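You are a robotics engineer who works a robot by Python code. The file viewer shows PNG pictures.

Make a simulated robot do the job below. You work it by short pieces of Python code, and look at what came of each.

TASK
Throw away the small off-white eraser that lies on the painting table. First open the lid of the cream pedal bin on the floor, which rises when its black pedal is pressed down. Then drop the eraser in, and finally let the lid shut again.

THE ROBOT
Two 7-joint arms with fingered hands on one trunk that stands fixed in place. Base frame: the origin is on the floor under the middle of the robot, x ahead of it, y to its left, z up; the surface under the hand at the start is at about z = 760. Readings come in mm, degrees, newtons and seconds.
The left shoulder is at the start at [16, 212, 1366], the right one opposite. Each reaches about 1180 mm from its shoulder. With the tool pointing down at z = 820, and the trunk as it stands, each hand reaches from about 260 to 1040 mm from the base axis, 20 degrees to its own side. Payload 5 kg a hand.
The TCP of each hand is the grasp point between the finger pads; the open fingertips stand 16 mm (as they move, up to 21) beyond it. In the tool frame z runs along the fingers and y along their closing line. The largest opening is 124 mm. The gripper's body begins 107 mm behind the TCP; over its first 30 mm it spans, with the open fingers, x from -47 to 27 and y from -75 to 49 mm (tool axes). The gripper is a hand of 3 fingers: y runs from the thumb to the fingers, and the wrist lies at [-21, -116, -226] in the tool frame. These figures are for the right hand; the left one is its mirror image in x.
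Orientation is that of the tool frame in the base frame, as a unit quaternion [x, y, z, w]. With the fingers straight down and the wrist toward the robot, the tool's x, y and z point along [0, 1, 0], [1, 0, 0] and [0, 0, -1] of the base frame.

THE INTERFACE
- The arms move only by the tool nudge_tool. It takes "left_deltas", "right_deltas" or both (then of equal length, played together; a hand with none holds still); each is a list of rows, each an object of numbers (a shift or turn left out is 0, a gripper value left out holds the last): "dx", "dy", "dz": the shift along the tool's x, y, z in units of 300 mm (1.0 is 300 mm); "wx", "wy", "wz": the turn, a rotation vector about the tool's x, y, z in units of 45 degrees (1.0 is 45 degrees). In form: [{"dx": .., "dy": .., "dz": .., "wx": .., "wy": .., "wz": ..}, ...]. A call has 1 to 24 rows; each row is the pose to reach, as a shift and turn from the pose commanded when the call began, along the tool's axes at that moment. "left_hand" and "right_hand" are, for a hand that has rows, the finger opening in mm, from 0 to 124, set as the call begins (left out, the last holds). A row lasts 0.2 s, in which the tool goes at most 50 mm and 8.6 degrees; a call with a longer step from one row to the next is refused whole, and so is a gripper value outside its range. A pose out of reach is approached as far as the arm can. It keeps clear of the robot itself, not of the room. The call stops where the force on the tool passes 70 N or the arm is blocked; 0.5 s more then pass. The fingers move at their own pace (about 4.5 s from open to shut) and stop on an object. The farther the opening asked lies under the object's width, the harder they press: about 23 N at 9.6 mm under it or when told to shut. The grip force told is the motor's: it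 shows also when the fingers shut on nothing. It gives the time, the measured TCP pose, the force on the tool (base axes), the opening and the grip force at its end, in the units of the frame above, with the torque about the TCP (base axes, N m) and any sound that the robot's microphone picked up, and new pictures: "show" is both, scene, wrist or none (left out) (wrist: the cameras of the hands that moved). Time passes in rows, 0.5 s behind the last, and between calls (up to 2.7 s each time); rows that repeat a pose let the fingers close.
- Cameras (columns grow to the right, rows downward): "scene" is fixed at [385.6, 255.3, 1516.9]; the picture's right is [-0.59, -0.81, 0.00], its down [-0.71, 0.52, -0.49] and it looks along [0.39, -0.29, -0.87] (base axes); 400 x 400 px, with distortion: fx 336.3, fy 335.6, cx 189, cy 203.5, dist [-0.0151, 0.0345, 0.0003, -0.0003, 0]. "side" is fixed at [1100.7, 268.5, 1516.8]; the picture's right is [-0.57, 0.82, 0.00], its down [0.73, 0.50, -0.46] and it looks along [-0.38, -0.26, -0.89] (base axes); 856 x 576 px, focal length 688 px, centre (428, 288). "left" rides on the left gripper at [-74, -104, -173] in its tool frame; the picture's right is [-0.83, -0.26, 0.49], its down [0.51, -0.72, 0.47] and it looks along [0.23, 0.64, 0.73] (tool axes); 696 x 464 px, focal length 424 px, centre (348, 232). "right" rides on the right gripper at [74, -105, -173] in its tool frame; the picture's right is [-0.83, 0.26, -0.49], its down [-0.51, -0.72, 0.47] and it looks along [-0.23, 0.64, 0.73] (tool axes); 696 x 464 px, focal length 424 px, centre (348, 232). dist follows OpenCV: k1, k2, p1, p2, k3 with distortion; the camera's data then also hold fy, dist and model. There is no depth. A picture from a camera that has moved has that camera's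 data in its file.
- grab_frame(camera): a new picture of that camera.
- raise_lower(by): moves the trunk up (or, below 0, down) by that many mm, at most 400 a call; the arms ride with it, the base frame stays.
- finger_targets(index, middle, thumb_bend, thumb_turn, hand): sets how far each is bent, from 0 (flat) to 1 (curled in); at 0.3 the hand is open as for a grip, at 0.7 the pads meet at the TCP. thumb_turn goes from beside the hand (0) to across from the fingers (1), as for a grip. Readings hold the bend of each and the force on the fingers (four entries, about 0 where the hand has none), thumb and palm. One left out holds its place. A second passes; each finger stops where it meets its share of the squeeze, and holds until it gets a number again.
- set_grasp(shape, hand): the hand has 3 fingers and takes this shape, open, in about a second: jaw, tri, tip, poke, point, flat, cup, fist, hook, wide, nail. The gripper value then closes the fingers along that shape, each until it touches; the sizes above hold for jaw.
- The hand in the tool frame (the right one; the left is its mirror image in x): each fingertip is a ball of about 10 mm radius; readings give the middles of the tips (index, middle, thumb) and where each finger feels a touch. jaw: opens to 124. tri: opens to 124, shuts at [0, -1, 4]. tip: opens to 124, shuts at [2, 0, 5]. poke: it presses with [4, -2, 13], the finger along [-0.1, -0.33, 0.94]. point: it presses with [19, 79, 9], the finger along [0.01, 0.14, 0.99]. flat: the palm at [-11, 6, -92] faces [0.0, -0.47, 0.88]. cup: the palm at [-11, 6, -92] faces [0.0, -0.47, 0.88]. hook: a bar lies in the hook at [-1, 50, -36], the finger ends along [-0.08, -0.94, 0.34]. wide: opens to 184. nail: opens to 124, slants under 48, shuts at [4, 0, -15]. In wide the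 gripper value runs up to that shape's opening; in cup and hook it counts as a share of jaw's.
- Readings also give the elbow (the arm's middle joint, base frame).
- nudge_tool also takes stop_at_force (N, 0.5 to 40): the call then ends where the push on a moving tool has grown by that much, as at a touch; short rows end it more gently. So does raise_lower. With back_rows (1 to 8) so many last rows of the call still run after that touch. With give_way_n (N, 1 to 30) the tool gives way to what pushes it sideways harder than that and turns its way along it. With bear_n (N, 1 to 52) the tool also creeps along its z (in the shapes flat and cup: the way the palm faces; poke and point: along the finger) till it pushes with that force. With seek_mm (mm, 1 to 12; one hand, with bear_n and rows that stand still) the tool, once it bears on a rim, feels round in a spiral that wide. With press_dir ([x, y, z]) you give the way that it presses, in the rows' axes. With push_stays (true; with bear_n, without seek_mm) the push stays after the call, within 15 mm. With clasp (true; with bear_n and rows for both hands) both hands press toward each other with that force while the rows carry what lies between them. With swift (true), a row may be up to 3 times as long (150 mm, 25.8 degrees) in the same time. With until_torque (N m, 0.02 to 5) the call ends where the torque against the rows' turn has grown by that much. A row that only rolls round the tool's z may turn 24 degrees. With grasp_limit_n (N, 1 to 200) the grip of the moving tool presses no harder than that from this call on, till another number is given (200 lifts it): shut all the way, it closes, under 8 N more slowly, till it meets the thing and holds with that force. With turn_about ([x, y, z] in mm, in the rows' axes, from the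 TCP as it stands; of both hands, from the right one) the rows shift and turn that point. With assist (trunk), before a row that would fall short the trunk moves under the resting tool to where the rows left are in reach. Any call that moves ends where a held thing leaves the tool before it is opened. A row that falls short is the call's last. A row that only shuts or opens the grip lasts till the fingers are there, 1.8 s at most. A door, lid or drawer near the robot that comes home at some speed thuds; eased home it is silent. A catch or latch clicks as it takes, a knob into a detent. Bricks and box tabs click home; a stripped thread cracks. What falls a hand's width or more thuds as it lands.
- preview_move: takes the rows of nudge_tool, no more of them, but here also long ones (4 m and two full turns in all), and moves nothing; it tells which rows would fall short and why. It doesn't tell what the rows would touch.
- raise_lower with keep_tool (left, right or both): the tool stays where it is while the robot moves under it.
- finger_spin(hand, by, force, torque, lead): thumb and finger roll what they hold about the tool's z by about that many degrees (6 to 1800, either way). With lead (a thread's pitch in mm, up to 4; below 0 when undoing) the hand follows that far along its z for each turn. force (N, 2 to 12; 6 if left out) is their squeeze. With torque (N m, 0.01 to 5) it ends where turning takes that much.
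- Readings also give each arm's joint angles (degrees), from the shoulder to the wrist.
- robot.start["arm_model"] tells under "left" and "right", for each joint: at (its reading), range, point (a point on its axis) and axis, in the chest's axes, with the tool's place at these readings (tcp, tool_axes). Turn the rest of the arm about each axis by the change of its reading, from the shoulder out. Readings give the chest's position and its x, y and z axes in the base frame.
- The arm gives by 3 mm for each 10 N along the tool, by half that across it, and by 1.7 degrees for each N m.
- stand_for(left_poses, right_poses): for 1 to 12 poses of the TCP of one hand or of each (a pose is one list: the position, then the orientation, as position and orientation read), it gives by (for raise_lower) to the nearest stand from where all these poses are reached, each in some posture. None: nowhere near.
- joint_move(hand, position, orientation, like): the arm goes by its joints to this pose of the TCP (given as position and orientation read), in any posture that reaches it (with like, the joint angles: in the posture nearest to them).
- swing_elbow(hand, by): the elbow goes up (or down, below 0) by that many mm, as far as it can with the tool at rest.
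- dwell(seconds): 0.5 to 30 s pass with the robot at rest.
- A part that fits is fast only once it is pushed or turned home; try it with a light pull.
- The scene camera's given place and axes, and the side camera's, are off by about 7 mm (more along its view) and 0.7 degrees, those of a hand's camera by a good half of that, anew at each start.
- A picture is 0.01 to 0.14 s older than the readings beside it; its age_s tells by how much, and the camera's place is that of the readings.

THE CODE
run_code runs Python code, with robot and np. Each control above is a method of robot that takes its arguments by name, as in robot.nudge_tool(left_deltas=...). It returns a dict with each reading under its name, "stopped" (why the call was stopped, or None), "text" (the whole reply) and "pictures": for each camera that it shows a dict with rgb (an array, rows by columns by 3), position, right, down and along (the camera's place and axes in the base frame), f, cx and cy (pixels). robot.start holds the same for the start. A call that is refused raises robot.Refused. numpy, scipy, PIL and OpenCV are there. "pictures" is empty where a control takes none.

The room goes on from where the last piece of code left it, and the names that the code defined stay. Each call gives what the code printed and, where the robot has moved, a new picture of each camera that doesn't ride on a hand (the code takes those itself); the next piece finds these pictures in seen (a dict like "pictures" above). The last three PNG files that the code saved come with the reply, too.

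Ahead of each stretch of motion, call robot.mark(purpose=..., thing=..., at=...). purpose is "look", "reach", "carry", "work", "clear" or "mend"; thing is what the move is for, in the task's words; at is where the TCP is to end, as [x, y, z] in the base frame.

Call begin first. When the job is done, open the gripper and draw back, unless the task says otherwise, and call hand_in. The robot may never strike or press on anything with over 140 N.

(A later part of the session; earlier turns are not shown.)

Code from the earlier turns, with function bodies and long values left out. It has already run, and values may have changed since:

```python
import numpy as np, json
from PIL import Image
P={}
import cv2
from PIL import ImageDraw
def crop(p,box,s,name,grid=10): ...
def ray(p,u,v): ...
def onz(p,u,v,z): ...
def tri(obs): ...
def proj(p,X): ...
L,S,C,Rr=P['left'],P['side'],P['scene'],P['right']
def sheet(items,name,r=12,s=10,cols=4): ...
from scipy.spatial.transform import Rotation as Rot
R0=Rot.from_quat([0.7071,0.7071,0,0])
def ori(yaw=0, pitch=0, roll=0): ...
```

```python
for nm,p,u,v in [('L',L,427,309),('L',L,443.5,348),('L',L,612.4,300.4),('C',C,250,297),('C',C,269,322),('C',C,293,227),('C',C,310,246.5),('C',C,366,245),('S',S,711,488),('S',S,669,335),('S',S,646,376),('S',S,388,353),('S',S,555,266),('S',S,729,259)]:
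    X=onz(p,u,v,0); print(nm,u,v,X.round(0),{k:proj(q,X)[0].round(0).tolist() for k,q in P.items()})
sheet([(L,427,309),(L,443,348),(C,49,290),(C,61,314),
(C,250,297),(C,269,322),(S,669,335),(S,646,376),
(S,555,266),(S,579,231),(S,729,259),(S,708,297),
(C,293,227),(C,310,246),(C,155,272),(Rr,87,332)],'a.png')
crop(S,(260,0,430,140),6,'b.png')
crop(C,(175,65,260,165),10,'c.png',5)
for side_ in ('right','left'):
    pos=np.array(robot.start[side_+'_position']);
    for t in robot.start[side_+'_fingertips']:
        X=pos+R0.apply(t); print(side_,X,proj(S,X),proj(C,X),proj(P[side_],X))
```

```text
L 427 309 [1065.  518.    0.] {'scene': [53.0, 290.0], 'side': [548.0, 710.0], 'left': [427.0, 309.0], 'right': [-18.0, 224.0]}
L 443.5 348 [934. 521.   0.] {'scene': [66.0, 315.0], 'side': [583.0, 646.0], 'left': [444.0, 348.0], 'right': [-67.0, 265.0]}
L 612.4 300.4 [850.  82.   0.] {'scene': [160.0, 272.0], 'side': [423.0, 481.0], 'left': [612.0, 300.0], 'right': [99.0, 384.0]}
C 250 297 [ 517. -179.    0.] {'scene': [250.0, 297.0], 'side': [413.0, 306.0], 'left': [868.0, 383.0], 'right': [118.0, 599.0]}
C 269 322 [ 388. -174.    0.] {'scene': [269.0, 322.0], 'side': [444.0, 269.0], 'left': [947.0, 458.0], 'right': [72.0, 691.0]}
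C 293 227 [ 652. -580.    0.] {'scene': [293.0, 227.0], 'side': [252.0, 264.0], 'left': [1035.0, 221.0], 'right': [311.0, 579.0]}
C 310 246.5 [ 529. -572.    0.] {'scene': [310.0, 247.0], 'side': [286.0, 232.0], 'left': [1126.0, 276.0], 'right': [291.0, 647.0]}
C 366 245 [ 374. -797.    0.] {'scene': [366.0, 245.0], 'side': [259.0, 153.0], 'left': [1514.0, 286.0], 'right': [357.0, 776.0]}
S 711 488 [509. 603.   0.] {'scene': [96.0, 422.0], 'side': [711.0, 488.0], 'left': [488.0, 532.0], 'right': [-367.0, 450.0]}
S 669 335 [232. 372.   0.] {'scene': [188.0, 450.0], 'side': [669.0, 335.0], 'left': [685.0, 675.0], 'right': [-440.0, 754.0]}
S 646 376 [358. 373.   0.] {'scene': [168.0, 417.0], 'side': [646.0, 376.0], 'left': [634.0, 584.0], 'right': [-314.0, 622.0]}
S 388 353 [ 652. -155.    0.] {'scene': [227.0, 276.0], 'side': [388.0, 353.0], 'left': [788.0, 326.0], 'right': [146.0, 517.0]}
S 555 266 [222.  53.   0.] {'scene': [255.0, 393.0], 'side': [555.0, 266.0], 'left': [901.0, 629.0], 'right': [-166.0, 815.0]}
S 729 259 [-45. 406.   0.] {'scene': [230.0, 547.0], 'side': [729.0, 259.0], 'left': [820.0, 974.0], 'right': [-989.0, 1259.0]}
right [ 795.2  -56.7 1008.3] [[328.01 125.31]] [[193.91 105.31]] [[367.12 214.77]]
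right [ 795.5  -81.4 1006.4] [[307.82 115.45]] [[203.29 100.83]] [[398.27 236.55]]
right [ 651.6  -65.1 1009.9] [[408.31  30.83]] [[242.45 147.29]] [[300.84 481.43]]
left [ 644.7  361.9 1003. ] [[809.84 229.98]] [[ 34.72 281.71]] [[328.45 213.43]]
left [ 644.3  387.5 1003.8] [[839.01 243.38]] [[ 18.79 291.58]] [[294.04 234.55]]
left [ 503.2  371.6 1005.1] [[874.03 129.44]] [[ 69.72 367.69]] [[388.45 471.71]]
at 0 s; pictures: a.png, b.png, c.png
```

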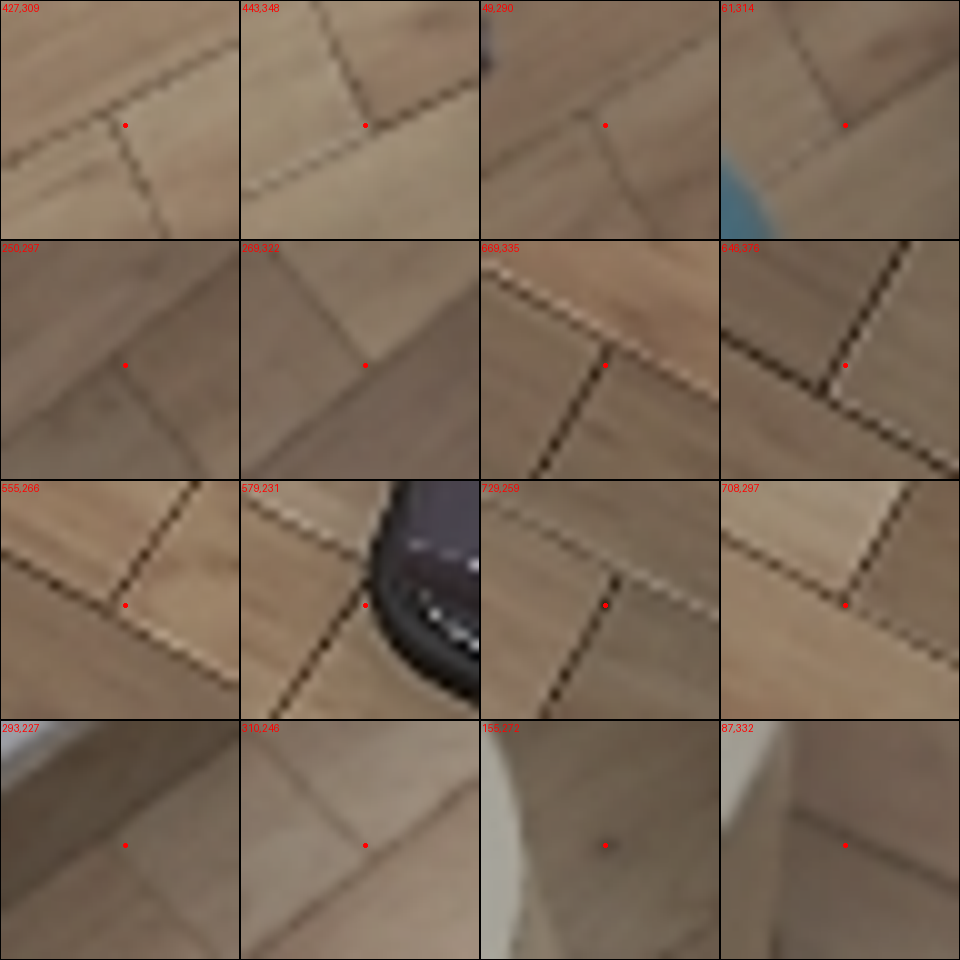

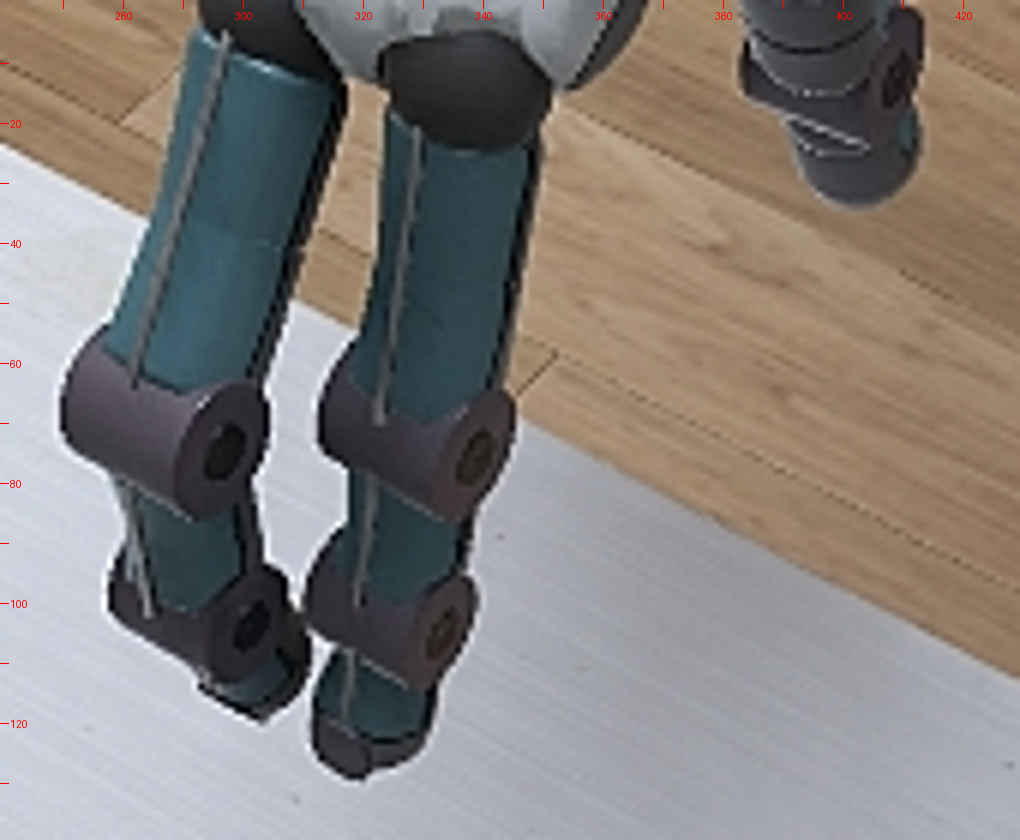

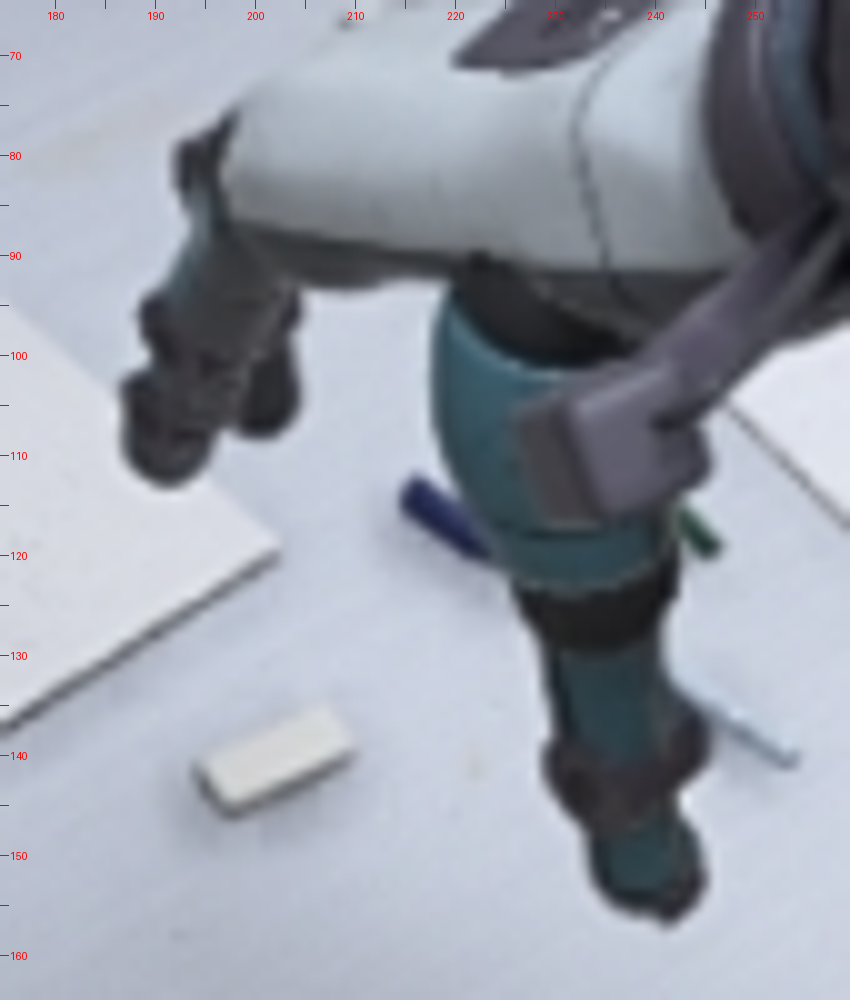

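```python
from scipy.optimize import least_squares
pts={
'cv1':{'side':(186.3,268.2),'scene':(202.4,119),'right':(390,290)},
'cv2':{'side':(278,320.3),'scene':(166.2,142.2),'right':(294.8,241.3)},
'cv3':{'side':(203,419.7),'scene':(138,114.6),'right':(323.3,164.7)},
'cv4':{'side':(108.2,360),'scene':(173.8,93.6)},
'tfar':{'scene':(77.3,77.7),'right':(330.7,53.7)},
'tnear':{'side':(501,151),'scene':(224,259)},
'e1':{'side':(245,235.5),'scene':(210,139),'right':(356.3,330.5)},
'e2':{'side':(269.3,254.5),'scene':(197.5,144.8),'right':(325.5,310)},
'e3':{'side':(259,264.8),'scene':(194.3,140.3),'right':(331.7,296.7)},
'e4':{'side':(234.8,245.3),'scene':(207,134.6),'right':(361.7,317)},
'tabA':{'left':(481.5,351.5),'side':(606,495.5),'scene':(86.3,314)},
'tabB':{'left':(516.5,368.5),'side':(598.7,453),'scene':(104.7,319.7)},
'hA':{'left':(535,233),'side':(445,508),'scene':(114.5,243),'right':(83,272)},
'hB':{'left':(571.5,241.5),'side':(441,465),'scene':(132.5,247.5),'right':(86,315)},
'f1':{'left':(425.4,308),'scene':(47.3,288.7)},
'f2':{'left':(443.8,348.5),'scene':(61.2,314.2)},
'f3':{'left':(612.4,300.4),'scene':(155.2,272)},
'ri':{'side':(321.5,118),'scene':(191.2,108.7)},
'rm':{'side':(301.5,108.5),'scene':(200.3,104.2)},
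'rt':{'side':(402.5,24),'scene':(238.8,151)},
}
known={'ri':[795.2,-56.7,1008.3],'rm':[795.5,-81.4,1006.4],'rt':[651.6,-65.1,1009.9]}
cams=['scene','side','left','right'];names=list(pts)
def adj(p,x):
    q=dict(p);Rm=Rot.from_rotvec(np.radians(x[3:6]))
    q['position']=np.array(p['position'])+x[:3]
    for k in('right','down','along'):q[k]=Rm.apply(np.array(p[k]))
    return q
X0=np.array([tri([(P[c],*uv) for c,uv in pts[n].items()])[0] for n in names])
def res(x):
    r=[];Q={}
    for i,c in enumerate(cams):
        xi=x[6*i:6*i+6];Q[c]=adj(P[c],xi);s=1 if i<2 else .55
        r+=list(xi[:3]/(5*s))+list(xi[3:]/(.45*s))
    X=dict(zip(names,x[24:].reshape(-1,3)))
    for n in names:
        for c,uv in pts[n].items(): r+=list((proj(Q[c],X[n])[0]-uv)/(1.0 if n[0] in 'hr' else .5))
        if n in known:r+=list((X[n]-known[n])/1.5)
        if n[0]=='f':r.append(X[n][2]/.5)
    r.append((X['tfar'][2]-X['tnear'][2])/.5)
    for n in('cv2','cv3','cv4'):r.append((X[n][2]-X['cv1'][2])/.3)
    for n in('e2','e3','e4'):r.append((X[n][2]-X['e1'][2])/.3)
    return np.array(r)
sol=least_squares(res,np.r_[np.zeros(24),X0.ravel()])
print(sol.cost,sol.x[:24].reshape(4,6))
XX=dict(zip(names,sol.x[24:].reshape(-1,3)))
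for n in names:print(n,XX[n])
CORR={c:sol.x[6*i:6*i+6] for i,c in enumerate(cams)}
Q={c:adj(P[c],CORR[c]) for c in cams}
E=np.array([XX[f'e{i}'] for i in(1,2,3,4)]);print(E.mean(0),(E[1]-E[0]+E[2]-E[3])/2,(E[3]-E[0]+E[2]-E[1])/2)
for z in (20,30,40):
    print(z,'pedal L',[onz(Q['left'],u,v,z).round(0) for u,v in [(513,375.5),(505.3,394),(544.3,414),(552,395.5)]])
    print(z,'pedal C',[onz(Q['scene'],u,v,z).round(0) for u,v in [(105,322.5),(121.5,341.5),(125,330)]])
    print(z,'pedal S',onz(Q['side'],586,528,z))
def circ(Xs):
    Xs=np.array(Xs)[:,:2];A=np.c_[2*Xs,np.ones(len(Xs))];b=(Xs**2).sum(1);s=np.linalg.lstsq(A,b,rcond=None)[0];return s[:2],np.sqrt(s[2]+s[0]**2+s[1]**2)
print('lid S',circ([onz(Q['side'],u,v,360) for u,v in [(512,407.3),(592.3,487),(520,561.5),(442.6,478),(481,413.5),(566,546.5)]]))
print('base L',circ([onz(Q['left'],u,v,5) for u,v in [(611.3,347),(560,393),(580,389),(600,375),(608,361)]]))
print('wall', [onz(Q['left'],u,v,0).round(0) for u,v in [(372,262),(410,360),(450,463)]], [onz(Q['side'],u,v,0).round(0) for u,v in [(688,570),(760,420),(835,260)]])
print('pens',[onz(Q['side'],u,v,765).round(0) for u,v in [(227,162),(163,248)]])
```

```text
19.14609092867375 [[-4.34 -0.71  8.89 -0.57  0.13  0.3 ]
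 [ 0.75  3.23 -6.23  0.06  0.02 -0.33]
 [ 2.16  1.1  -0.01  0.12 -0.26  0.03]
 [ 1.39 -1.42 -4.27  0.11  0.19  0.02]]
cv1 [ 930.17 -201.62  772.8 ]
cv2 [920.86 -63.62 772.78]
cv3 [1059.6  -54.3  772.8]
cv4 [1068.62 -191.94  772.79]
tfar [1322.73   18.4   762.6 ]
tnear [551.86  19.51 762.57]
e1 [ 854.53 -171.7   774.95]
e2 [ 858.53 -128.62  774.91]
e3 [ 877.19 -129.98  774.99]
e4 [ 872.95 -173.16  774.99]
tabA [760.34 392.54 357.44]
tabB [705.79 350.33 359.33]
hA [926.09 186.82 365.28]
hB [870.33 141.76 357.92]
f1 [1079.58  525.55    0.  ]
f2 [940.26 524.48   0.  ]
f3 [858.16  85.35   0.  ]
ri [ 794.93  -56.92 1008.84]
rm [ 795.3   -81.3  1006.92]
rt [ 651.34  -65.11 1009.85]
[ 865.8  -150.87  774.96] [ 4.12 43.13 -0.02] [18.55 -1.41  0.06]
20 pedal L [array([791., 388.,  20.]), array([759., 426.,  20.]), array([684., 366.,  20.]), array([713., 329.,  20.])]
20 pedal C [array([791., 384.,  20.]), array([684., 365.,  20.]), array([715., 330.,  20.])]
20 pedal S [742.1  424.24  20.  ]
30 pedal L [array([788., 387.,  30.]), array([756., 425.,  30.]), array([682., 366.,  30.]), array([711., 329.,  30.])]
30 pedal C [array([789., 383.,  30.]), array([682., 364.,  30.]), array([713., 330.,  30.])]
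30 pedal S [744.52 423.22  30.  ]
40 pedal L [array([785., 386.,  40.]), array([754., 424.,  40.]), array([681., 365.,  40.]), array([709., 329.,  40.])]
40 pedal C [array([786., 382.,  40.]), array([680., 364.,  40.]), array([711., 329.,  40.])]
40 pedal S [746.93 422.2   40.  ]
lid S (array([821.39, 260.18]), np.float64(124.14423858131053))
base L (array([839.37, 262.25]), np.float64(134.04372215364378))
wall [array([1332.,  632.,    0.]), array([955., 631.,  -0.]), array([671., 630.,   0.])] [array([693., 637.,   0.]), array([312., 640.,   0.]), array([-188.,  640.,    0.])]
pens [array([ 777., -275.,  765.]), array([ 923., -251.,  765.])]
at 0 s; pictures: none, as the robot has not moved
```

```python
import time
AM=robot.start['arm_model']
def fk(side,q,cp,ca):
    m=AM[side];pts_=np.array(m['point'],float);ax=np.array(m['axis'],float);dq=np.radians(np.array(q)-np.array(m['at']))
    Rm=np.eye(3);t=np.zeros(3);out=[]
    for i in range(7):
        out.append(Rm@pts_[i]+t)
        Ri=Rot.from_rotvec(ax[i]/np.linalg.norm(ax[i])*dq[i]).as_matrix()
        t=t+Rm@(pts_[i]-Ri@pts_[i]);Rm=Rm@Ri
    out.append(Rm@np.array(m['tcp'])+t)
    Rt=Rm@np.array(m['tool_axes']).T
    A=np.array(ca).T
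    return np.array(out)@A.T+np.array(cp),A@Rt
st=robot.start
for s in('left','right'):
    o,Rt=fk(s,st[s+'_joint angles'],st['chest position'],st['chest axes']);print(o,Rt)
def rows_to(pos0,R0_,poses):
    out=[]
    for p,Rr_ in poses:
        d=R0_.inv().apply(np.array(p)-np.array(pos0))/300;w=(R0_.inv()*Rr_).as_rotvec(degrees=True)/45
        out.append(dict(zip(('dx','dy','dz','wx','wy','wz'),map(float,np.r_[d,w]))))
    return out
t=time.time()
r=robot.preview_move(right_deltas=rows_to(st['right_position'],R0,[([866,-147,790],ori(-5))]));print(r,time.time()-t)
r=robot.preview_move(left_deltas=rows_to(st['left_position'],R0,[([722,380,15],ori(0,15))]));print(r,time.time()-t)
for z in (600,500,400,300,250,200,150,100,60,30,0,-30,-60):
    print(z,robot.stand_for(left_poses=[[722,380,z]+list(ori(0,0).as_quat())])['by'],round(time.time()-t,1))
```

```text
[[  15.51  128.2  1366.94]
 [  15.52  212.   1366.94]
 [  28.47  312.07 1264.89]
 [  94.44  545.4  1031.17]
 [ 226.2   510.75 1083.22]
 [ 458.01  393.07 1233.43]
 [ 491.09  392.92 1189.42]
 [ 573.49  371.38 1007.82]] [[ 0.  1. -0.]
 [ 1. -0. -0.]
 [-0. -0. -1.]]
[[  15.45 -127.7  1366.94]
 [  15.44 -211.4  1366.94]
 [  92.97 -241.32 1249.99]
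 [ 302.6  -295.18  991.91]
 [ 417.62 -230.7  1054.02]
 [ 606.62  -87.16 1238.08]
 [ 639.74  -87.1  1194.11]
 [ 722.55  -65.49 1012.66]] [[-0.  1.  0.]
 [ 1.  0.  0.]
 [ 0.  0. -1.]]
{'stopped': None, 'text': 'every row is in reach\nright fingertips at the last pose, as now bent (base frame): [[938.0, -145.0, 786.0], [936.0, -170.0, 785.0], [794.0, -141.0, 788.0]]', 'every row is in reach': '', 'right fingertips at the last pose, as now bent (base frame)': [[938.0, -145.0, 786.0], [936.0, -170.0, 785.0], [794.0, -141.0, 788.0]], 'pictures': {}} 0.1482250690460205
{'stopped': None, 'text': 'left hand would fall short: row 1 (row 1: the arm is stretched; short by 397.0 mm and 6.0 degrees; the last pose is in reach with the trunk moved by -450.0 mm; with assist the robot looks for a place from which the rows are in reach)\nleft fingertips at the last pose, as now bent (base frame): [[791.0, 371.0, 29.0], [791.0, 396.0, 28.0], [652.0, 380.0, -6.0]]', 'left hand would fall short': 'row 1 (row 1: the arm is stretched; short by 397.0 mm and 6.0 degrees; the last pose is in reach with the trunk moved by -450.0 mm; with assist the robot looks for a place from which the rows are in reach)', 'left fingertips at the last pose, as now bent (base frame)': [[791.0, 371.0, 29.0], [791.0, 396.0, 28.0], [652.0, 380.0, -6.0]], 'pictures': {}} 1.466996192932129
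600 -100.0 1.6
500 -200.0 1.7
400 -300.0 1.8
300 -400.0 1.9
250 -400.0 2.0
200 -400.0 2.2
150 -500.0 2.3
100 -500.0 2.4
60 -500.0 2.5
30 -500.0 2.6
0 -500.0 2.7
-30 -500.0 2.8
-60 -500.0 2.9
at 0 s; pictures: scene, side
```

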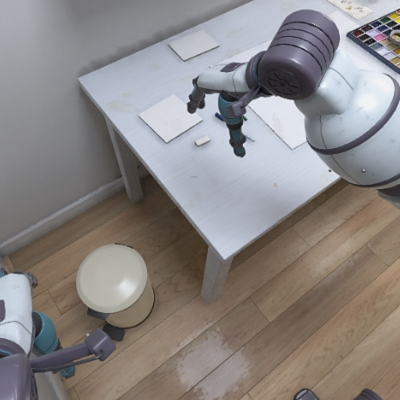

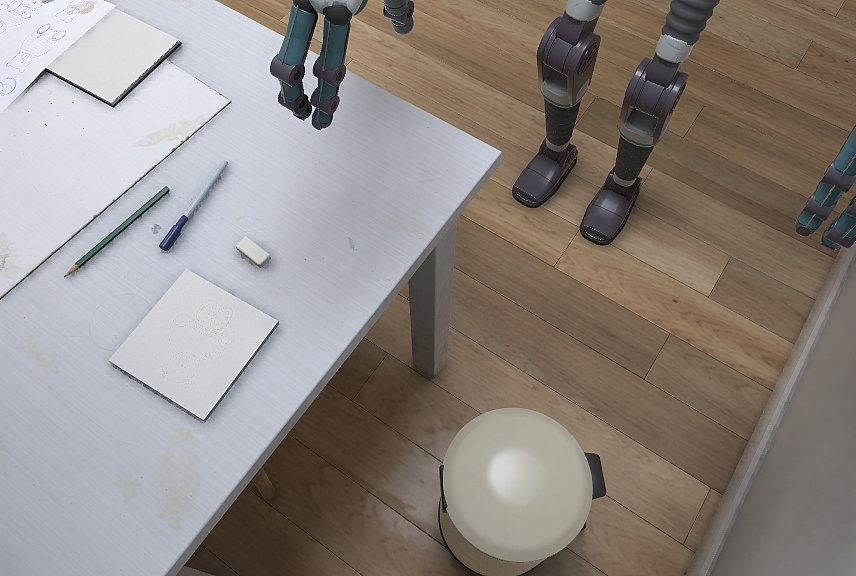

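```python
qd=list(ori(0,0).as_quat())
def by_at(x,y,z):
    try:
        b=robot.stand_for(left_poses=[[x,y,z]+qd])['by']
    except robot.Refused as e:
        return -9999
    return -9999 if b is None or isinstance(b,str) else b
def zb(x,y,lev):
    lo,hi=-400,900
    for i in range(9):
        m=(lo+hi)/2
        if by_at(x,y,m)>=lev-1: hi=m
        else: lo=m
    return hi
t=time.time()
for lev in (0,-200,-300,-400,-500,-560):
    W=[]
    for x in (550,700,850,1000):
        z=zb(x,300,lev);W.append([x-116,z+226])
    W=np.array(W)
    f=least_squares(lambda c:np.hypot(W[:,0]-c[0],W[:,1]-c[1])-c[2],[100,1366+lev,900])
    f2=least_squares(lambda c:np.hypot(W[:,0]-c[0],W[:,1]-1366-lev)-c[1],[100,900])
    print(lev,W.round(0).tolist(),f.x,f2.x,f2.fun,round(time.time()-t,1))
```

```text
0 [[434.0, 760.0], [584.0, 897.0], [734.0, 1126.0], [884.0, 1126.0]] [-2044682.57  2204738.7   3006656.91] [237.11 615.39] [ 21.43 -32.44 -63.58  74.58] 4.3
-200 [[434.0, 506.0], [584.0, 613.0], [734.0, 806.0], [884.0, 1126.0]] [-150.12 1397.47 1068.14] [159.37 703.84] [ 10.59  -6.7  -25.79  21.9 ] 8.6
-300 [[434.0, 402.0], [584.0, 501.0], [734.0, 677.0], [884.0, 1126.0]] [  16.74 1161.69  867.7 ] [163.02 708.92] [  7.9   -4.65 -17.8   14.54] 12.8
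-400 [[434.0, 280.0], [584.0, 369.0], [734.0, 527.0], [884.0, 1057.0]] [103.12 990.08 783.66] [142.73 742.59] [ 2.23 -0.5  -6.03  4.3 ] 16.9
-500 [[434.0, 22.0], [584.0, 88.0], [734.0, 192.0], [884.0, 362.0]] [162.53 848.88 870.62] [149.69 891.4 ] [-0.33  0.04  0.91 -0.61] 21.0
-560 [[434.0, 22.0], [584.0, 88.0], [734.0, 192.0], [884.0, 362.0]] [162.53 848.88 870.62] [194.66 818.75] [ 1.44 -1.56 -1.22  1.35] 25.4
at 0 s; pictures: scene, side
```

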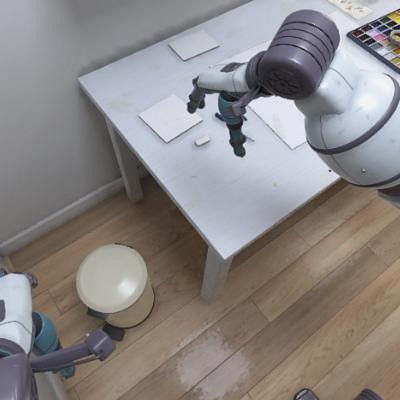

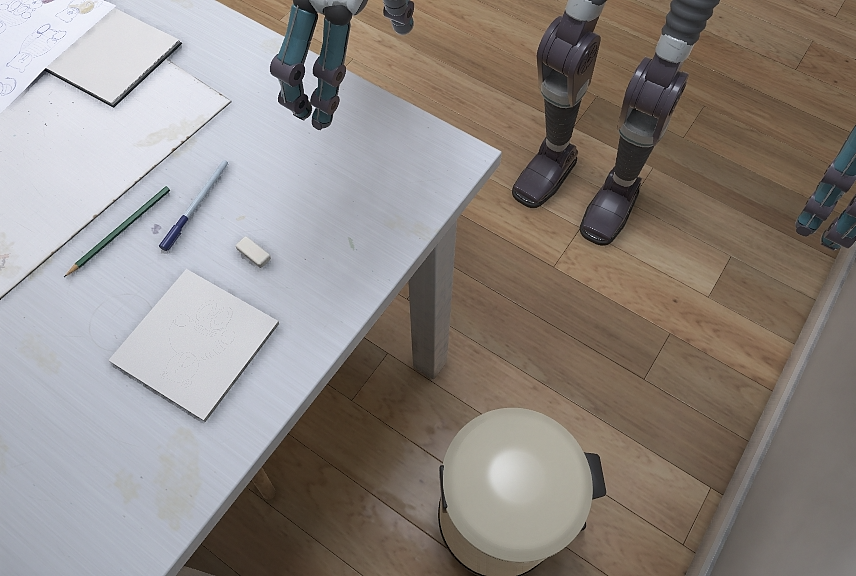

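```python
def chest(by):
    a=np.radians(10.25+(-by)/500*17);ca=np.array([[np.cos(a),0,-np.sin(a)],[0,1,0],[np.sin(a),0,np.cos(a)]])
    return np.array([-4+(-by)/500*148,0,1370.5+by]),ca
def swivel(o):
    s,e,w=o[1],o[3],o[5];n=(w-s)/np.linalg.norm(w-s);dn=np.array([0,0,-1.]);dn=dn-n*(dn@n);dn/=np.linalg.norm(dn);l=np.cross(n,dn)
    return np.degrees(np.arctan2((e-s)@l,(e-s)@dn))
def ik(side,p,Rt,cp,ca,q0,sw=None):
    rg=np.array(AM[side]['range'])
    def f(q):
        o,Rm=fk(side,q,cp,ca)
        r=list(o[-1]-p)+list((Rot.from_matrix(Rm)*Rt.inv()).as_rotvec(degrees=True)*3)
        r+= [swivel(o)-sw] if sw is not None else list((q-q0)*0.02)
        return r
    s=least_squares(f,np.clip(q0,rg[:,0]+.1,rg[:,1]-.1),bounds=(rg[:,0],rg[:,1]),max_nfev=60)
    return s.x,np.linalg.norm(s.fun[:6]),fk(side,s.x,cp,ca)[0]
def dbox(X,lo,hi): return np.linalg.norm(np.maximum(0,np.maximum(np.array(lo)-X,X-np.array(hi))),axis=1).min()
def seg(o,idx=(1,3,5,6,7)): return np.vstack([np.linspace(o[a],o[b],30) for a,b in zip(idx[:-1],idx[1:])])
def clear(o):
    X=seg(o)
    return dict(top=round(dbox(X,[552,-1400,725],[1323,20,763])),apron=round(dbox(X,[585,-1400,640],[1290,-12,730])),leg=round(dbox(X,[585,-80,0],[652,-15,730])),wall=round(645-X[:,1].max()))
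for s in('left','right'):
    o,_=fk(s,st[s+'_joint angles'],st['chest position'],st['chest axes']);print(s,swivel(o),clear(o))
cp,ca=chest(-470)
for p,y,pt in [([800,270,420],0,0),([800,270,420],-25,0),([800,270,420],20,0),([780,270,680],0,0),([780,270,680],20,0),([700,170,480],0,0)]:
    print(p,y,pt)
    for sw in(-60,-40,-20,0,15,30):
        q,e,o=ik('right',np.array(p),ori(y,pt),cp,ca,np.array([70,-5,-30,90,10,-80,20.]),sw)
        print('  ',sw,round(swivel(o)),round(e,1),q.round(0),o[3].round(0),clear(o))
for p,y,pt in [([725,385,25],0,0),([725,385,25],-25,15),([725,385,25],-40,15)]:
    print(p,y,pt)
    for sw in(0,20,40,60):
        q,e,o=ik('left',np.array(p),ori(y,pt),cp,ca,np.array([40,25,0,50,10,-20,20.]),sw)
        print('  ',sw,round(swivel(o)),round(e,1),q.round(0),o[3].round(0),o[5].round(0),clear(o))
```

```text
left 45.928753895430745 {'top': 428, 'apron': 474, 'leg': 476, 'wall': 100}
right -24.343159012889995 {'top': 250, 'apron': 283, 'leg': 291, 'wall': 710}
[800, 270, 420] 0 0
   -60 -60 0.0 [ 83.  -0. -79.  81.  19. -86.  77.] [ 555. -175.  633.] {'top': 76, 'apron': 2, 'leg': 0, 'wall': 375}
   -40 -40 0.0 [ 71.  -4. -64.  81.   5. -88.  64.] [ 497. -145.  564.] {'top': 124, 'apron': 51, 'leg': 24, 'wall': 375}
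   -20 -20 0.0 [ 60. -11. -50.  81.  -9. -88.  50.] [432. -93. 520.] {'top': 154, 'apron': 103, 'leg': 77, 'wall': 375}
   0 0 0.0 [ 51. -20. -36.  81. -23. -84.  37.] [367. -26. 504.] {'top': 177, 'apron': 151, 'leg': 134, 'wall': 375}
   15 6 2.3 [ 49. -23. -33.  82. -27. -82.  33.] [346.  -7. 503.] {'top': 184, 'apron': 163, 'leg': 149, 'wall': 376}
   30 7 5.8 [ 48. -23. -32.  83. -27. -81.  33.] [341.  -7. 500.] {'top': 184, 'apron': 163, 'leg': 150, 'wall': 378}
[800, 270, 420] -25 0
   -60 -60 0.0 [ 84.  -6. -80.  74.  19. -99.  98.] [ 555. -124.  644.] {'top': 67, 'apron': 0, 'leg': 0, 'wall': 345}
   -40 -40 0.0 [  73.  -10.  -65.   74.    1. -101.   85.] [501. -98. 582.] {'top': 123, 'apron': 57, 'leg': 41, 'wall': 345}
   -20 -20 0.0 [ 63. -16. -51.  74. -17. -99.  73.] [440. -54. 541.] {'top': 157, 'apron': 117, 'leg': 97, 'wall': 345}
   0 -2 0.8 [ 55. -23. -39.  74. -32. -95.  62.] [384.  -4. 526.] {'top': 186, 'apron': 165, 'leg': 150, 'wall': 347}
   15 -1 5.3 [ 53. -23. -38.  76. -33. -93.  61.] [376.  -4. 521.] {'top': 188, 'apron': 168, 'leg': 153, 'wall': 354}
   30 1 9.4 [ 52. -23. -38.  77. -34. -92.  61.] [368.  -5. 516.] {'top': 190, 'apron': 170, 'leg': 155, 'wall': 360}
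[800, 270, 420] 20 0
   -60 -60 0.0 [ 82.   4. -77.  84.  24. -74.  58.] [ 554. -208.  629.] {'top': 79, 'apron': 4, 'leg': 0, 'wall': 375}
   -40 -40 0.0 [ 70.  -1. -62.  84.  13. -78.  44.] [ 496. -174.  558.] {'top': 120, 'apron': 44, 'leg': 5, 'wall': 375}
   -20 -20 0.0 [ 60.  -8. -47.  84.   1. -80.  30.] [ 432. -117.  513.] {'top': 145, 'apron': 86, 'leg': 54, 'wall': 375}
   0 0 0.0 [ 51. -18. -34.  84. -11. -79.  16.] [368. -45. 497.] {'top': 164, 'apron': 128, 'leg': 109, 'wall': 375}
   15 9 1.2 [ 48. -23. -28.  84. -16. -77.  10.] [340.  -9. 499.] {'top': 172, 'apron': 145, 'leg': 132, 'wall': 376}
   30 10 4.3 [ 47. -23. -27.  85. -16. -76.   9.] [336. -10. 497.] {'top': 172, 'apron': 145, 'leg': 132, 'wall': 377}
[780, 270, 680] 0 0
   -60 -60 0.0 [  97.   -2.  -67.   93.   31. -106.   73.] [ 607. -161.  746.] {'top': 0, 'apron': 16, 'leg': 44, 'wall': 375}
   -40 -40 0.0 [  85.   -9.  -54.   93.   13. -112.   59.] [ 562. -109.  664.] {'top': 0, 'apron': 0, 'leg': 0, 'wall': 375}
   -20 -20 0.0 [  74.  -18.  -42.   93.   -6. -113.   43.] [501. -39. 611.] {'top': 38, 'apron': 59, 'leg': 61, 'wall': 375}
   0 -10 2.7 [  69.  -23.  -37.   93.  -15. -111.   35.] [468.  -5. 594.] {'top': 67, 'apron': 97, 'leg': 98, 'wall': 376}
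   15 -9 6.4 [  68.  -23.  -36.   94.  -15. -110.   34.] [464.  -5. 590.] {'top': 68, 'apron': 98, 'leg': 100, 'wall': 378}
   30 -8 9.8 [  67.  -23.  -36.   95.  -15. -109.   34.] [460.  -5. 586.] {'top': 68, 'apron': 100, 'leg': 102, 'wall': 380}
[780, 270, 680] 20 0
   -60 -60 0.0 [ 96.   2. -66.  95.  37. -95.  57.] [ 608. -195.  742.] {'top': 0, 'apron': 12, 'leg': 54, 'wall': 375}
   -40 -40 0.0 [  84.   -5.  -53.   95.   22. -102.   43.] [ 566. -140.  658.] {'top': 0, 'apron': 0, 'leg': 0, 'wall': 375}
   -20 -20 0.0 [  74.  -15.  -40.   95.    6. -106.   28.] [507. -65. 603.] {'top': 20, 'apron': 38, 'leg': 40, 'wall': 375}
   0 -6 1.4 [  67.  -23.  -32.   95.   -6. -106.   17.] [460.  -7. 585.] {'top': 58, 'apron': 91, 'leg': 93, 'wall': 376}
   15 -5 4.7 [  67.  -23.  -32.   96.   -6. -105.   16.] [456.  -7. 581.] {'top': 58, 'apron': 92, 'leg': 94, 'wall': 377}
   30 -4 7.9 [  66.  -23.  -31.   97.   -6. -105.   16.] [453.  -8. 578.] {'top': 58, 'apron': 92, 'leg': 94, 'wall': 379}
[700, 170, 480] 0 0
   -60 -60 0.0 [  81.   13.  -78.  109.   20. -100.   81.] [ 543. -285.  622.] {'top': 44, 'apron': 16, 'leg': 16, 'wall': 475}
   -40 -40 0.0 [  66.    8.  -62.  109.    6. -104.   64.] [ 470. -243.  533.] {'top': 70, 'apron': 46, 'leg': 47, 'wall': 475}
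   -20 -20 0.0 [  53.   -1.  -49.  109.   -9. -103.   47.] [ 387. -174.  474.] {'top': 92, 'apron': 86, 'leg': 86, 'wall': 475}
   0 0 0.0 [ 42. -13. -38. 109. -23. -98.  30.] [304. -85. 454.] {'top': 109, 'apron': 124, 'leg': 126, 'wall': 475}
   15 15 0.0 [ 35. -22. -31. 109. -32. -93.  19.] [248. -13. 466.] {'top': 119, 'apron': 145, 'leg': 148, 'wall': 475}
   30 16 2.5 [ 34. -23. -30. 110. -33. -91.  18.] [240.  -8. 466.] {'top': 119, 'apron': 145, 'leg': 148, 'wall': 476}
[725, 385, 25] 0 0
   0 0 0.0 [ 32.   2.  23.  66.  22. -40. -36.] [233. 246. 420.] [609. 406. 250.] {'top': 420, 'apron': 456, 'leg': 378, 'wall': 239}
   20 20 0.0 [ 29.  13.   6.  66.  25. -35. -19.] [213. 319. 428.] [609. 406. 250.] {'top': 442, 'apron': 487, 'leg': 406, 'wall': 239}
   40 40 0.0 [ 30.  23. -11.  66.  25. -30.   0.] [215. 392. 451.] [609. 406. 250.] {'top': 451, 'apron': 498, 'leg': 407, 'wall': 239}
   60 60 0.0 [ 34.  33. -30.  66.  22. -26.  22.] [238. 455. 487.] [609. 406. 251.] {'top': 454, 'apron': 503, 'leg': 407, 'wall': 190}
[725, 385, 25] -25 15
   0 0 0.0 [ 34.   5.  31.  57.  60. -50. -91.] [249. 271. 426.] [580. 476. 213.] {'top': 420, 'apron': 456, 'leg': 407, 'wall': 169}
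   20 20 0.0 [ 31.  13.  14.  57.  73. -41. -85.] [224. 330. 432.] [580. 476. 213.] {'top': 441, 'apron': 486, 'leg': 407, 'wall': 169}
   40 40 0.0 [ 30.  22.  -3.  57.  89. -31. -83.] [216. 391. 451.] [580. 476. 213.] {'top': 450, 'apron': 498, 'leg': 407, 'wall': 169}
   60 60 0.0 [ 32.  31. -22.  57. 109. -21. -86.] [228. 448. 481.] [580. 476. 213.] {'top': 454, 'apron': 504, 'leg': 407, 'wall': 169}
[725, 385, 25] -40 15
   0 0 0.0 [  40.    9.   32.   48.   59.  -62. -103.] [291. 302. 441.] [608. 511. 213.] {'top': 410, 'apron': 446, 'leg': 407, 'wall': 134}
   20 20 0.0 [ 36.  16.  14.  48.  75. -54. -99.] [268. 350. 447.] [608. 511. 213.] {'top': 431, 'apron': 475, 'leg': 407, 'wall': 134}
   40 40 0.0 [ 36.  23.  -4.  48.  93. -45. -98.] [260. 400. 464.] [608. 511. 213.] {'top': 443, 'apron': 489, 'leg': 407, 'wall': 134}
   60 60 0.0 [  38.   31.  -23.   48.  113.  -37. -100.] [268. 446. 489.] [608. 511. 213.] {'top': 448, 'apron': 496, 'leg': 407, 'wall': 134}
at 0 s; pictures: none, as the robot has not moved
```

```python
from scipy.spatial.transform import Slerp
from math import comb
def bez(ctrl,n,ease=True):
    ctrl=np.array(ctrl,float);k=len(ctrl)-1;t=np.linspace(0,1,400)
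    B=sum(comb(k,i)*((1-t)**(k-i)*t**i)[:,None]*ctrl[i] for i in range(k+1))
    s=np.r_[0,np.cumsum(np.linalg.norm(np.diff(B,axis=0),axis=1))];s/=s[-1]
    u=np.arange(1,n+1)/n
    if ease:u=0.5-0.5*np.cos(np.pi*u)
    return np.stack([np.interp(u,s,B[:,j]) for j in range(3)],1),u
def cur(side): return np.array(st[side+'_position'],float),Rot.from_quat(st[side+'_orientation'])
def path(side,ctrl,R1,n,turn=(0,1)):
    p0,Ra=cur(side);X,u=bez([p0]+list(ctrl),n)
    sl=Slerp([0,1],Rot.concatenate([Ra,R1]));uu=np.clip((u-turn[0])/(turn[1]-turn[0]),0,1)
    return rows_to(p0,Ra,[(x,sl(a)) for x,a in zip(X,uu)])
def show(r,sides=('left','right')):
    global st
    st={**st,**{k:v for k,v in r.items() if k!='pictures'}}
    for l in r['text'].split('\n'):
        if any(l.startswith(s) for s in('left_','right_')) and not any(l.startswith(s) for s in sides):continue
        print(l)
    for s in sides:
        o,_=fk(s,st[s+'_joint angles'],st['chest position'],st['chest axes']);print(s,'swivel',round(swivel(o)),clear(o))
    for c,p in r['pictures'].items():
        if c in('left','right'):Image.fromarray(p['rgb']).save(c+'.png')
    return r
print('leg',onz(Q['side'],432,379,0),onz(Q['scene'],209,304,0))
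rows=path('right',[[835,-130,960],[866,-148,900],[866,-148,825]],ori(-5.2),14)
print(robot.preview_move(right_deltas=rows)['text'])
robot.mark(purpose='reach',thing='small off-white eraser',at=[866,-148,782])
r=show(robot.nudge_tool(right_deltas=rows,right_hand=42,show='wrist'),('right',))
W1=r['pictures']['right']
print(proj(W1,E))
```

```text
leg [646.41 -24.35   0.  ] [596.14 -28.52   0.  ]
every row is in reach
right fingertips at the last pose, as now bent (base frame): [[938.0, -146.0, 821.0], [936.0, -171.0, 820.0], [794.0, -142.0, 823.0]]
time_s: 3.3
right_position: [865.1, -149.8, 824.9]
right_orientation: [0.738, 0.675, 0.0, 0.002]
right_contact_force: [0.4, -0.6, -0.1]
right_torque: [-0.02, 0.01, 0.0]
right_gripper_width: 42.3
right_grasp_force: 0.0
right_shape: jaw
right_bend: [0.56, 0.56, 0.56, 1.0]
right_finger forces: [0.0, 0.0, 0.0, 0.0, 0.0, 0.0]
right_fingertips: [[8.9, 30.9, 5.0], [-15.1, 31.2, 4.9], [0.8, -32.0, 3.4]]
right_joint angles: [48.2, 13.1, -28.5, 69.1, 10.2, -65.6, 28.4]
right_elbow: [328.0, -305.0, 1014.8]
right joints allow a turn about the tool's z of: [90.0, -90.0]
trunk travel left (down, up): [-549.0, 14.0]
chest position: [-4.2, 0.1, 1370.6]
chest axes: [[0.9841, 0.0, -0.1777], [0.0, 1.0, 0.0001], [0.1777, -0.0001, 0.9841]]
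right swivel -29 {'top': 63, 'apron': 96, 'leg': 244, 'wall': 795}
[[336.   377.48]
 [271.22 343.81]
 [282.99 315.06]
 [344.37 348.74]]
at 3 s; pictures: scene, side, right.png
```

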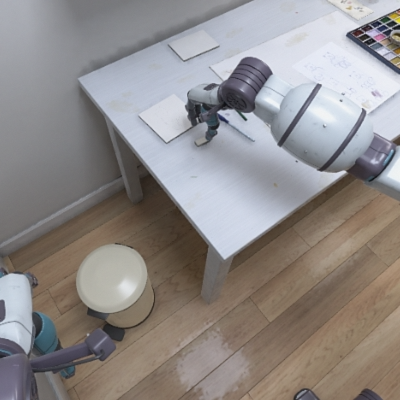

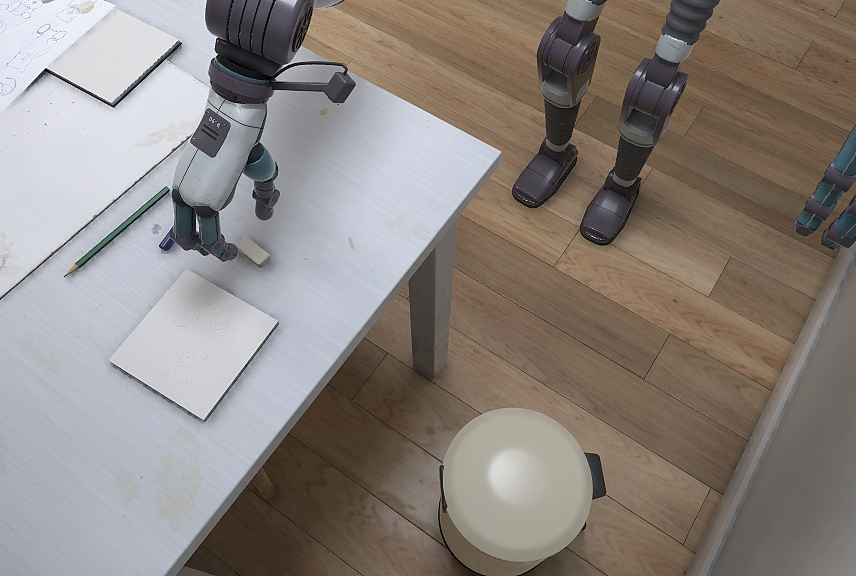

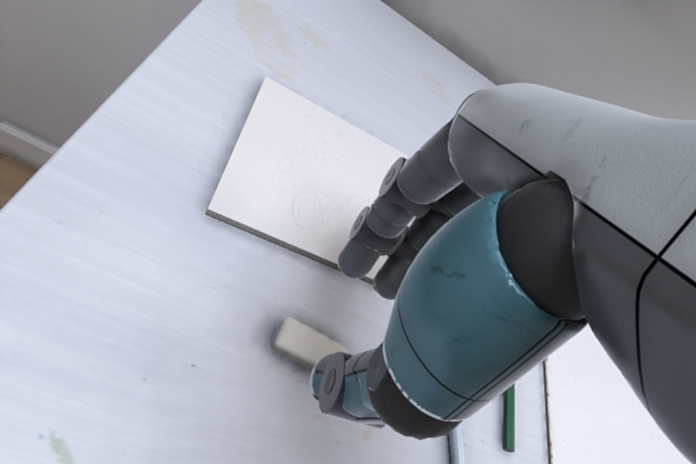

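```python
W1c=adj(W1,CORR['right'])
print(proj(W1c,E),proj(W1c,[XX['cv2'],XX['cv3']]))
p,Ra=cur('right');print(proj(W1c,p+Ra.apply(st['right_fingertips'])))
crop(W1,(255,235,415,405),6,'a.png')
print('cv2',tri([(W1c,207,209),(Q['right'],294.8,241.3),(Q['side'],278,320.3)]))
print('e3',tri([(W1c,287.5,315.5),(Q['right'],331.7,296.7),(Q['side'],259,264.8)]))
print('e2',tri([(W1c,275,344),(Q['right'],325.5,310),(Q['side'],269.3,254.5)]))
print(onz(W1c,287.5,315.5,774),onz(W1c,275,344,774))
```

```text
[[338.26 376.3 ]
 [272.37 341.98]
 [284.34 312.79]
 [346.72 347.11]] [[204.56 206.27]
 [263.45  73.3 ]]
[[349.75 263.13]
 [386.29 284.17]
 [328.96 380.34]]
cv2 (array([920.9, -64.5, 771.8]), [1.1, 0.9, 0.5])
e3 (array([ 877. , -130.8,  774.7]), [1.6, 1.1, 0.7])
e2 (array([ 858.5, -129.5,  774.2]), [1.1, 1.0, 0.1])
[ 876.95 -132.54  774.  ] [ 858.43 -130.62  774.  ]
at 3 s; pictures: a.png
```

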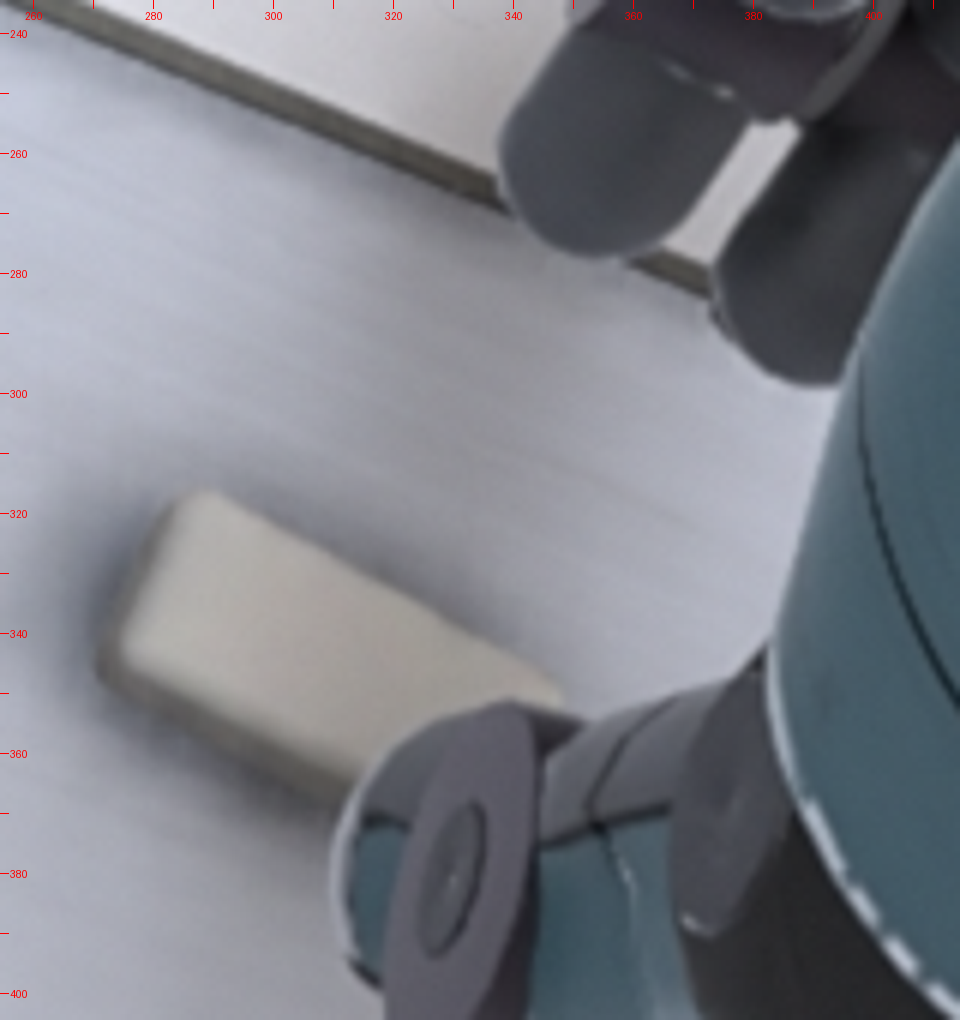

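```python
p,Ra=cur('right')
zs=[820,812,804,796,790,785,782,780,778.5,777,775.5,774]
rows=rows_to(p,Ra,[([865.6,-149.6,z],Ra) for z in zs])
r=show(robot.nudge_tool(right_deltas=rows,stop_at_force=2.5,show='wrist'),('right',))
```

```text
time_s: 6.8
right_position: [865.5, -146.8, 776.3]
right_orientation: [0.738, 0.675, 0.0, 0.002]
right_contact_force: [0.2, 0.6, 0.1]
right_torque: [0.04, -0.01, -0.03]
right_gripper_width: 42.7
right_grasp_force: 0.1
right_shape: jaw
right_bend: [0.56, 0.56, 0.56, 1.0]
right_finger forces: [0.7, 0.1, 0.0, 0.1, 0.1, 0.0]
right_fingertips: [[8.9, 30.9, 5.0], [-15.1, 31.2, 4.9], [0.8, -32.0, 3.4]]
right_touch: [[13.4, 31.4, 15.7], -, -]
right_joint angles: [47.4, 11.7, -28.8, 63.6, 8.7, -59.8, 28.6]
right_elbow: [328.0, -291.3, 1009.0]
right joints allow a turn about the tool's z of: [80.0, -80.0]
trunk travel left (down, up): [-549.0, 14.0]
chest position: [-4.3, 0.3, 1370.5]
chest axes: [[0.9841, 0.0, -0.1778], [0.0, 1.0, 0.0], [0.1778, 0.0, 0.9841]]
stopped in row 12 (right hand): the force on the tool changed by as much as was asked; the commanded pose now lies on the row's line, as far along as the tool got
right swivel -29 {'top': 15, 'apron': 48, 'leg': 226, 'wall': 793}
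at 7 s; pictures: scene, side, right.png
```

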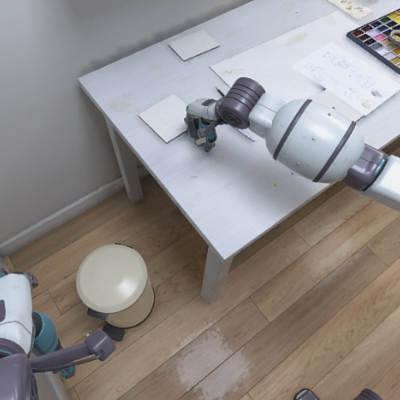

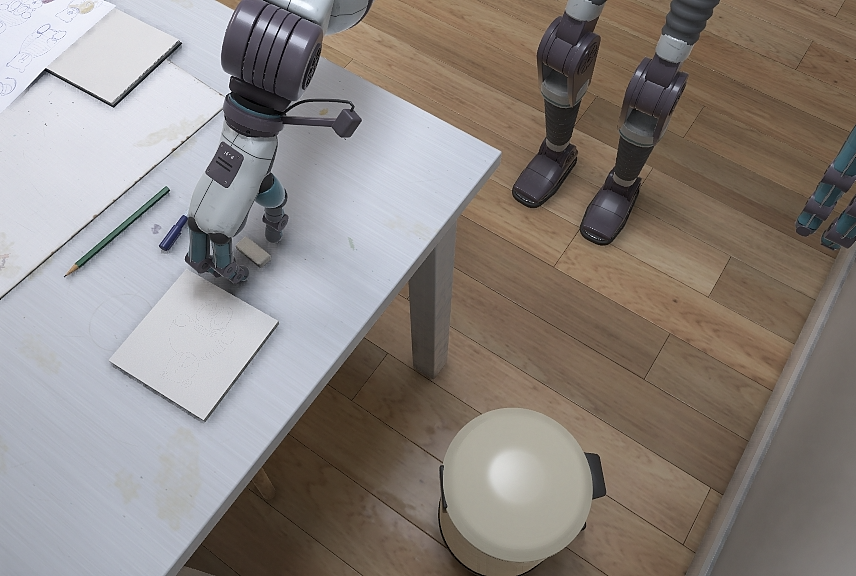

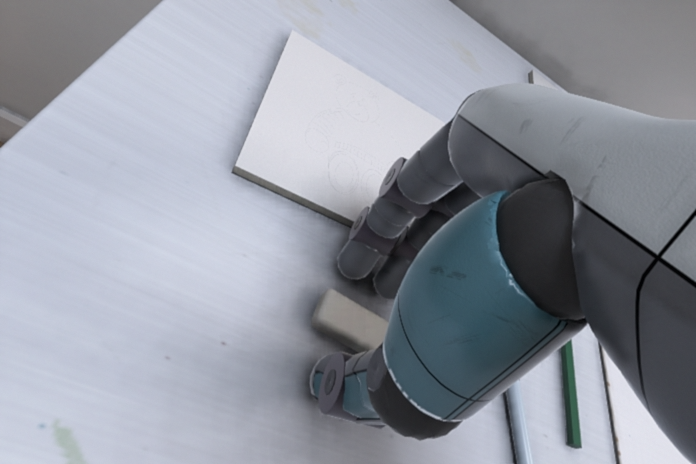

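```python
r=show(robot.nudge_tool(right_deltas=[{'dz':-0.5/300}]*5,right_hand=0,grasp_limit_n=12,show='wrist'),('right',))
```

```text
time_s: 9.2
right_position: [865.4, -146.7, 776.8]
right_orientation: [0.738, 0.675, 0.0, 0.002]
right_contact_force: [0.2, -0.1, 0.6]
right_mean force: [0.01, 0.41, 0.42]
right_torque: [0.03, 0.0, -0.03]
right_gripper_width: 14.5
right_grasp_force: 12.2
right_shape: jaw
right_bend: [0.67, 0.67, 0.63, 1.0]
right_finger forces: [7.6, 3.0, 0.1, 0.0, 10.3, 0.1]
right_fingertips: [[9.3, 13.0, 4.8], [-15.2, 14.8, 5.2], [-0.3, -20.7, 2.7]]
right_touch: [[8.2, 6.0, 5.5], [-16.4, 7.1, 6.0], [0.8, -13.1, 5.8]]
right_joint angles: [47.4, 11.7, -28.8, 63.6, 8.8, -59.9, 28.6]
right_elbow: [325.3, -292.0, 1009.9]
right joints allow a turn about the tool's z of: [80.0, -80.0]
trunk travel left (down, up): [-549.0, 14.0]
chest position: [-4.3, 0.3, 1370.6]
chest axes: [[0.9841, 0.0, -0.1777], [0.0, 1.0, 0.0], [0.1777, 0.0, 0.9841]]
right swivel -29 {'top': 15, 'apron': 48, 'leg': 225, 'wall': 793}
at 9 s; pictures: scene, side, right.png
```

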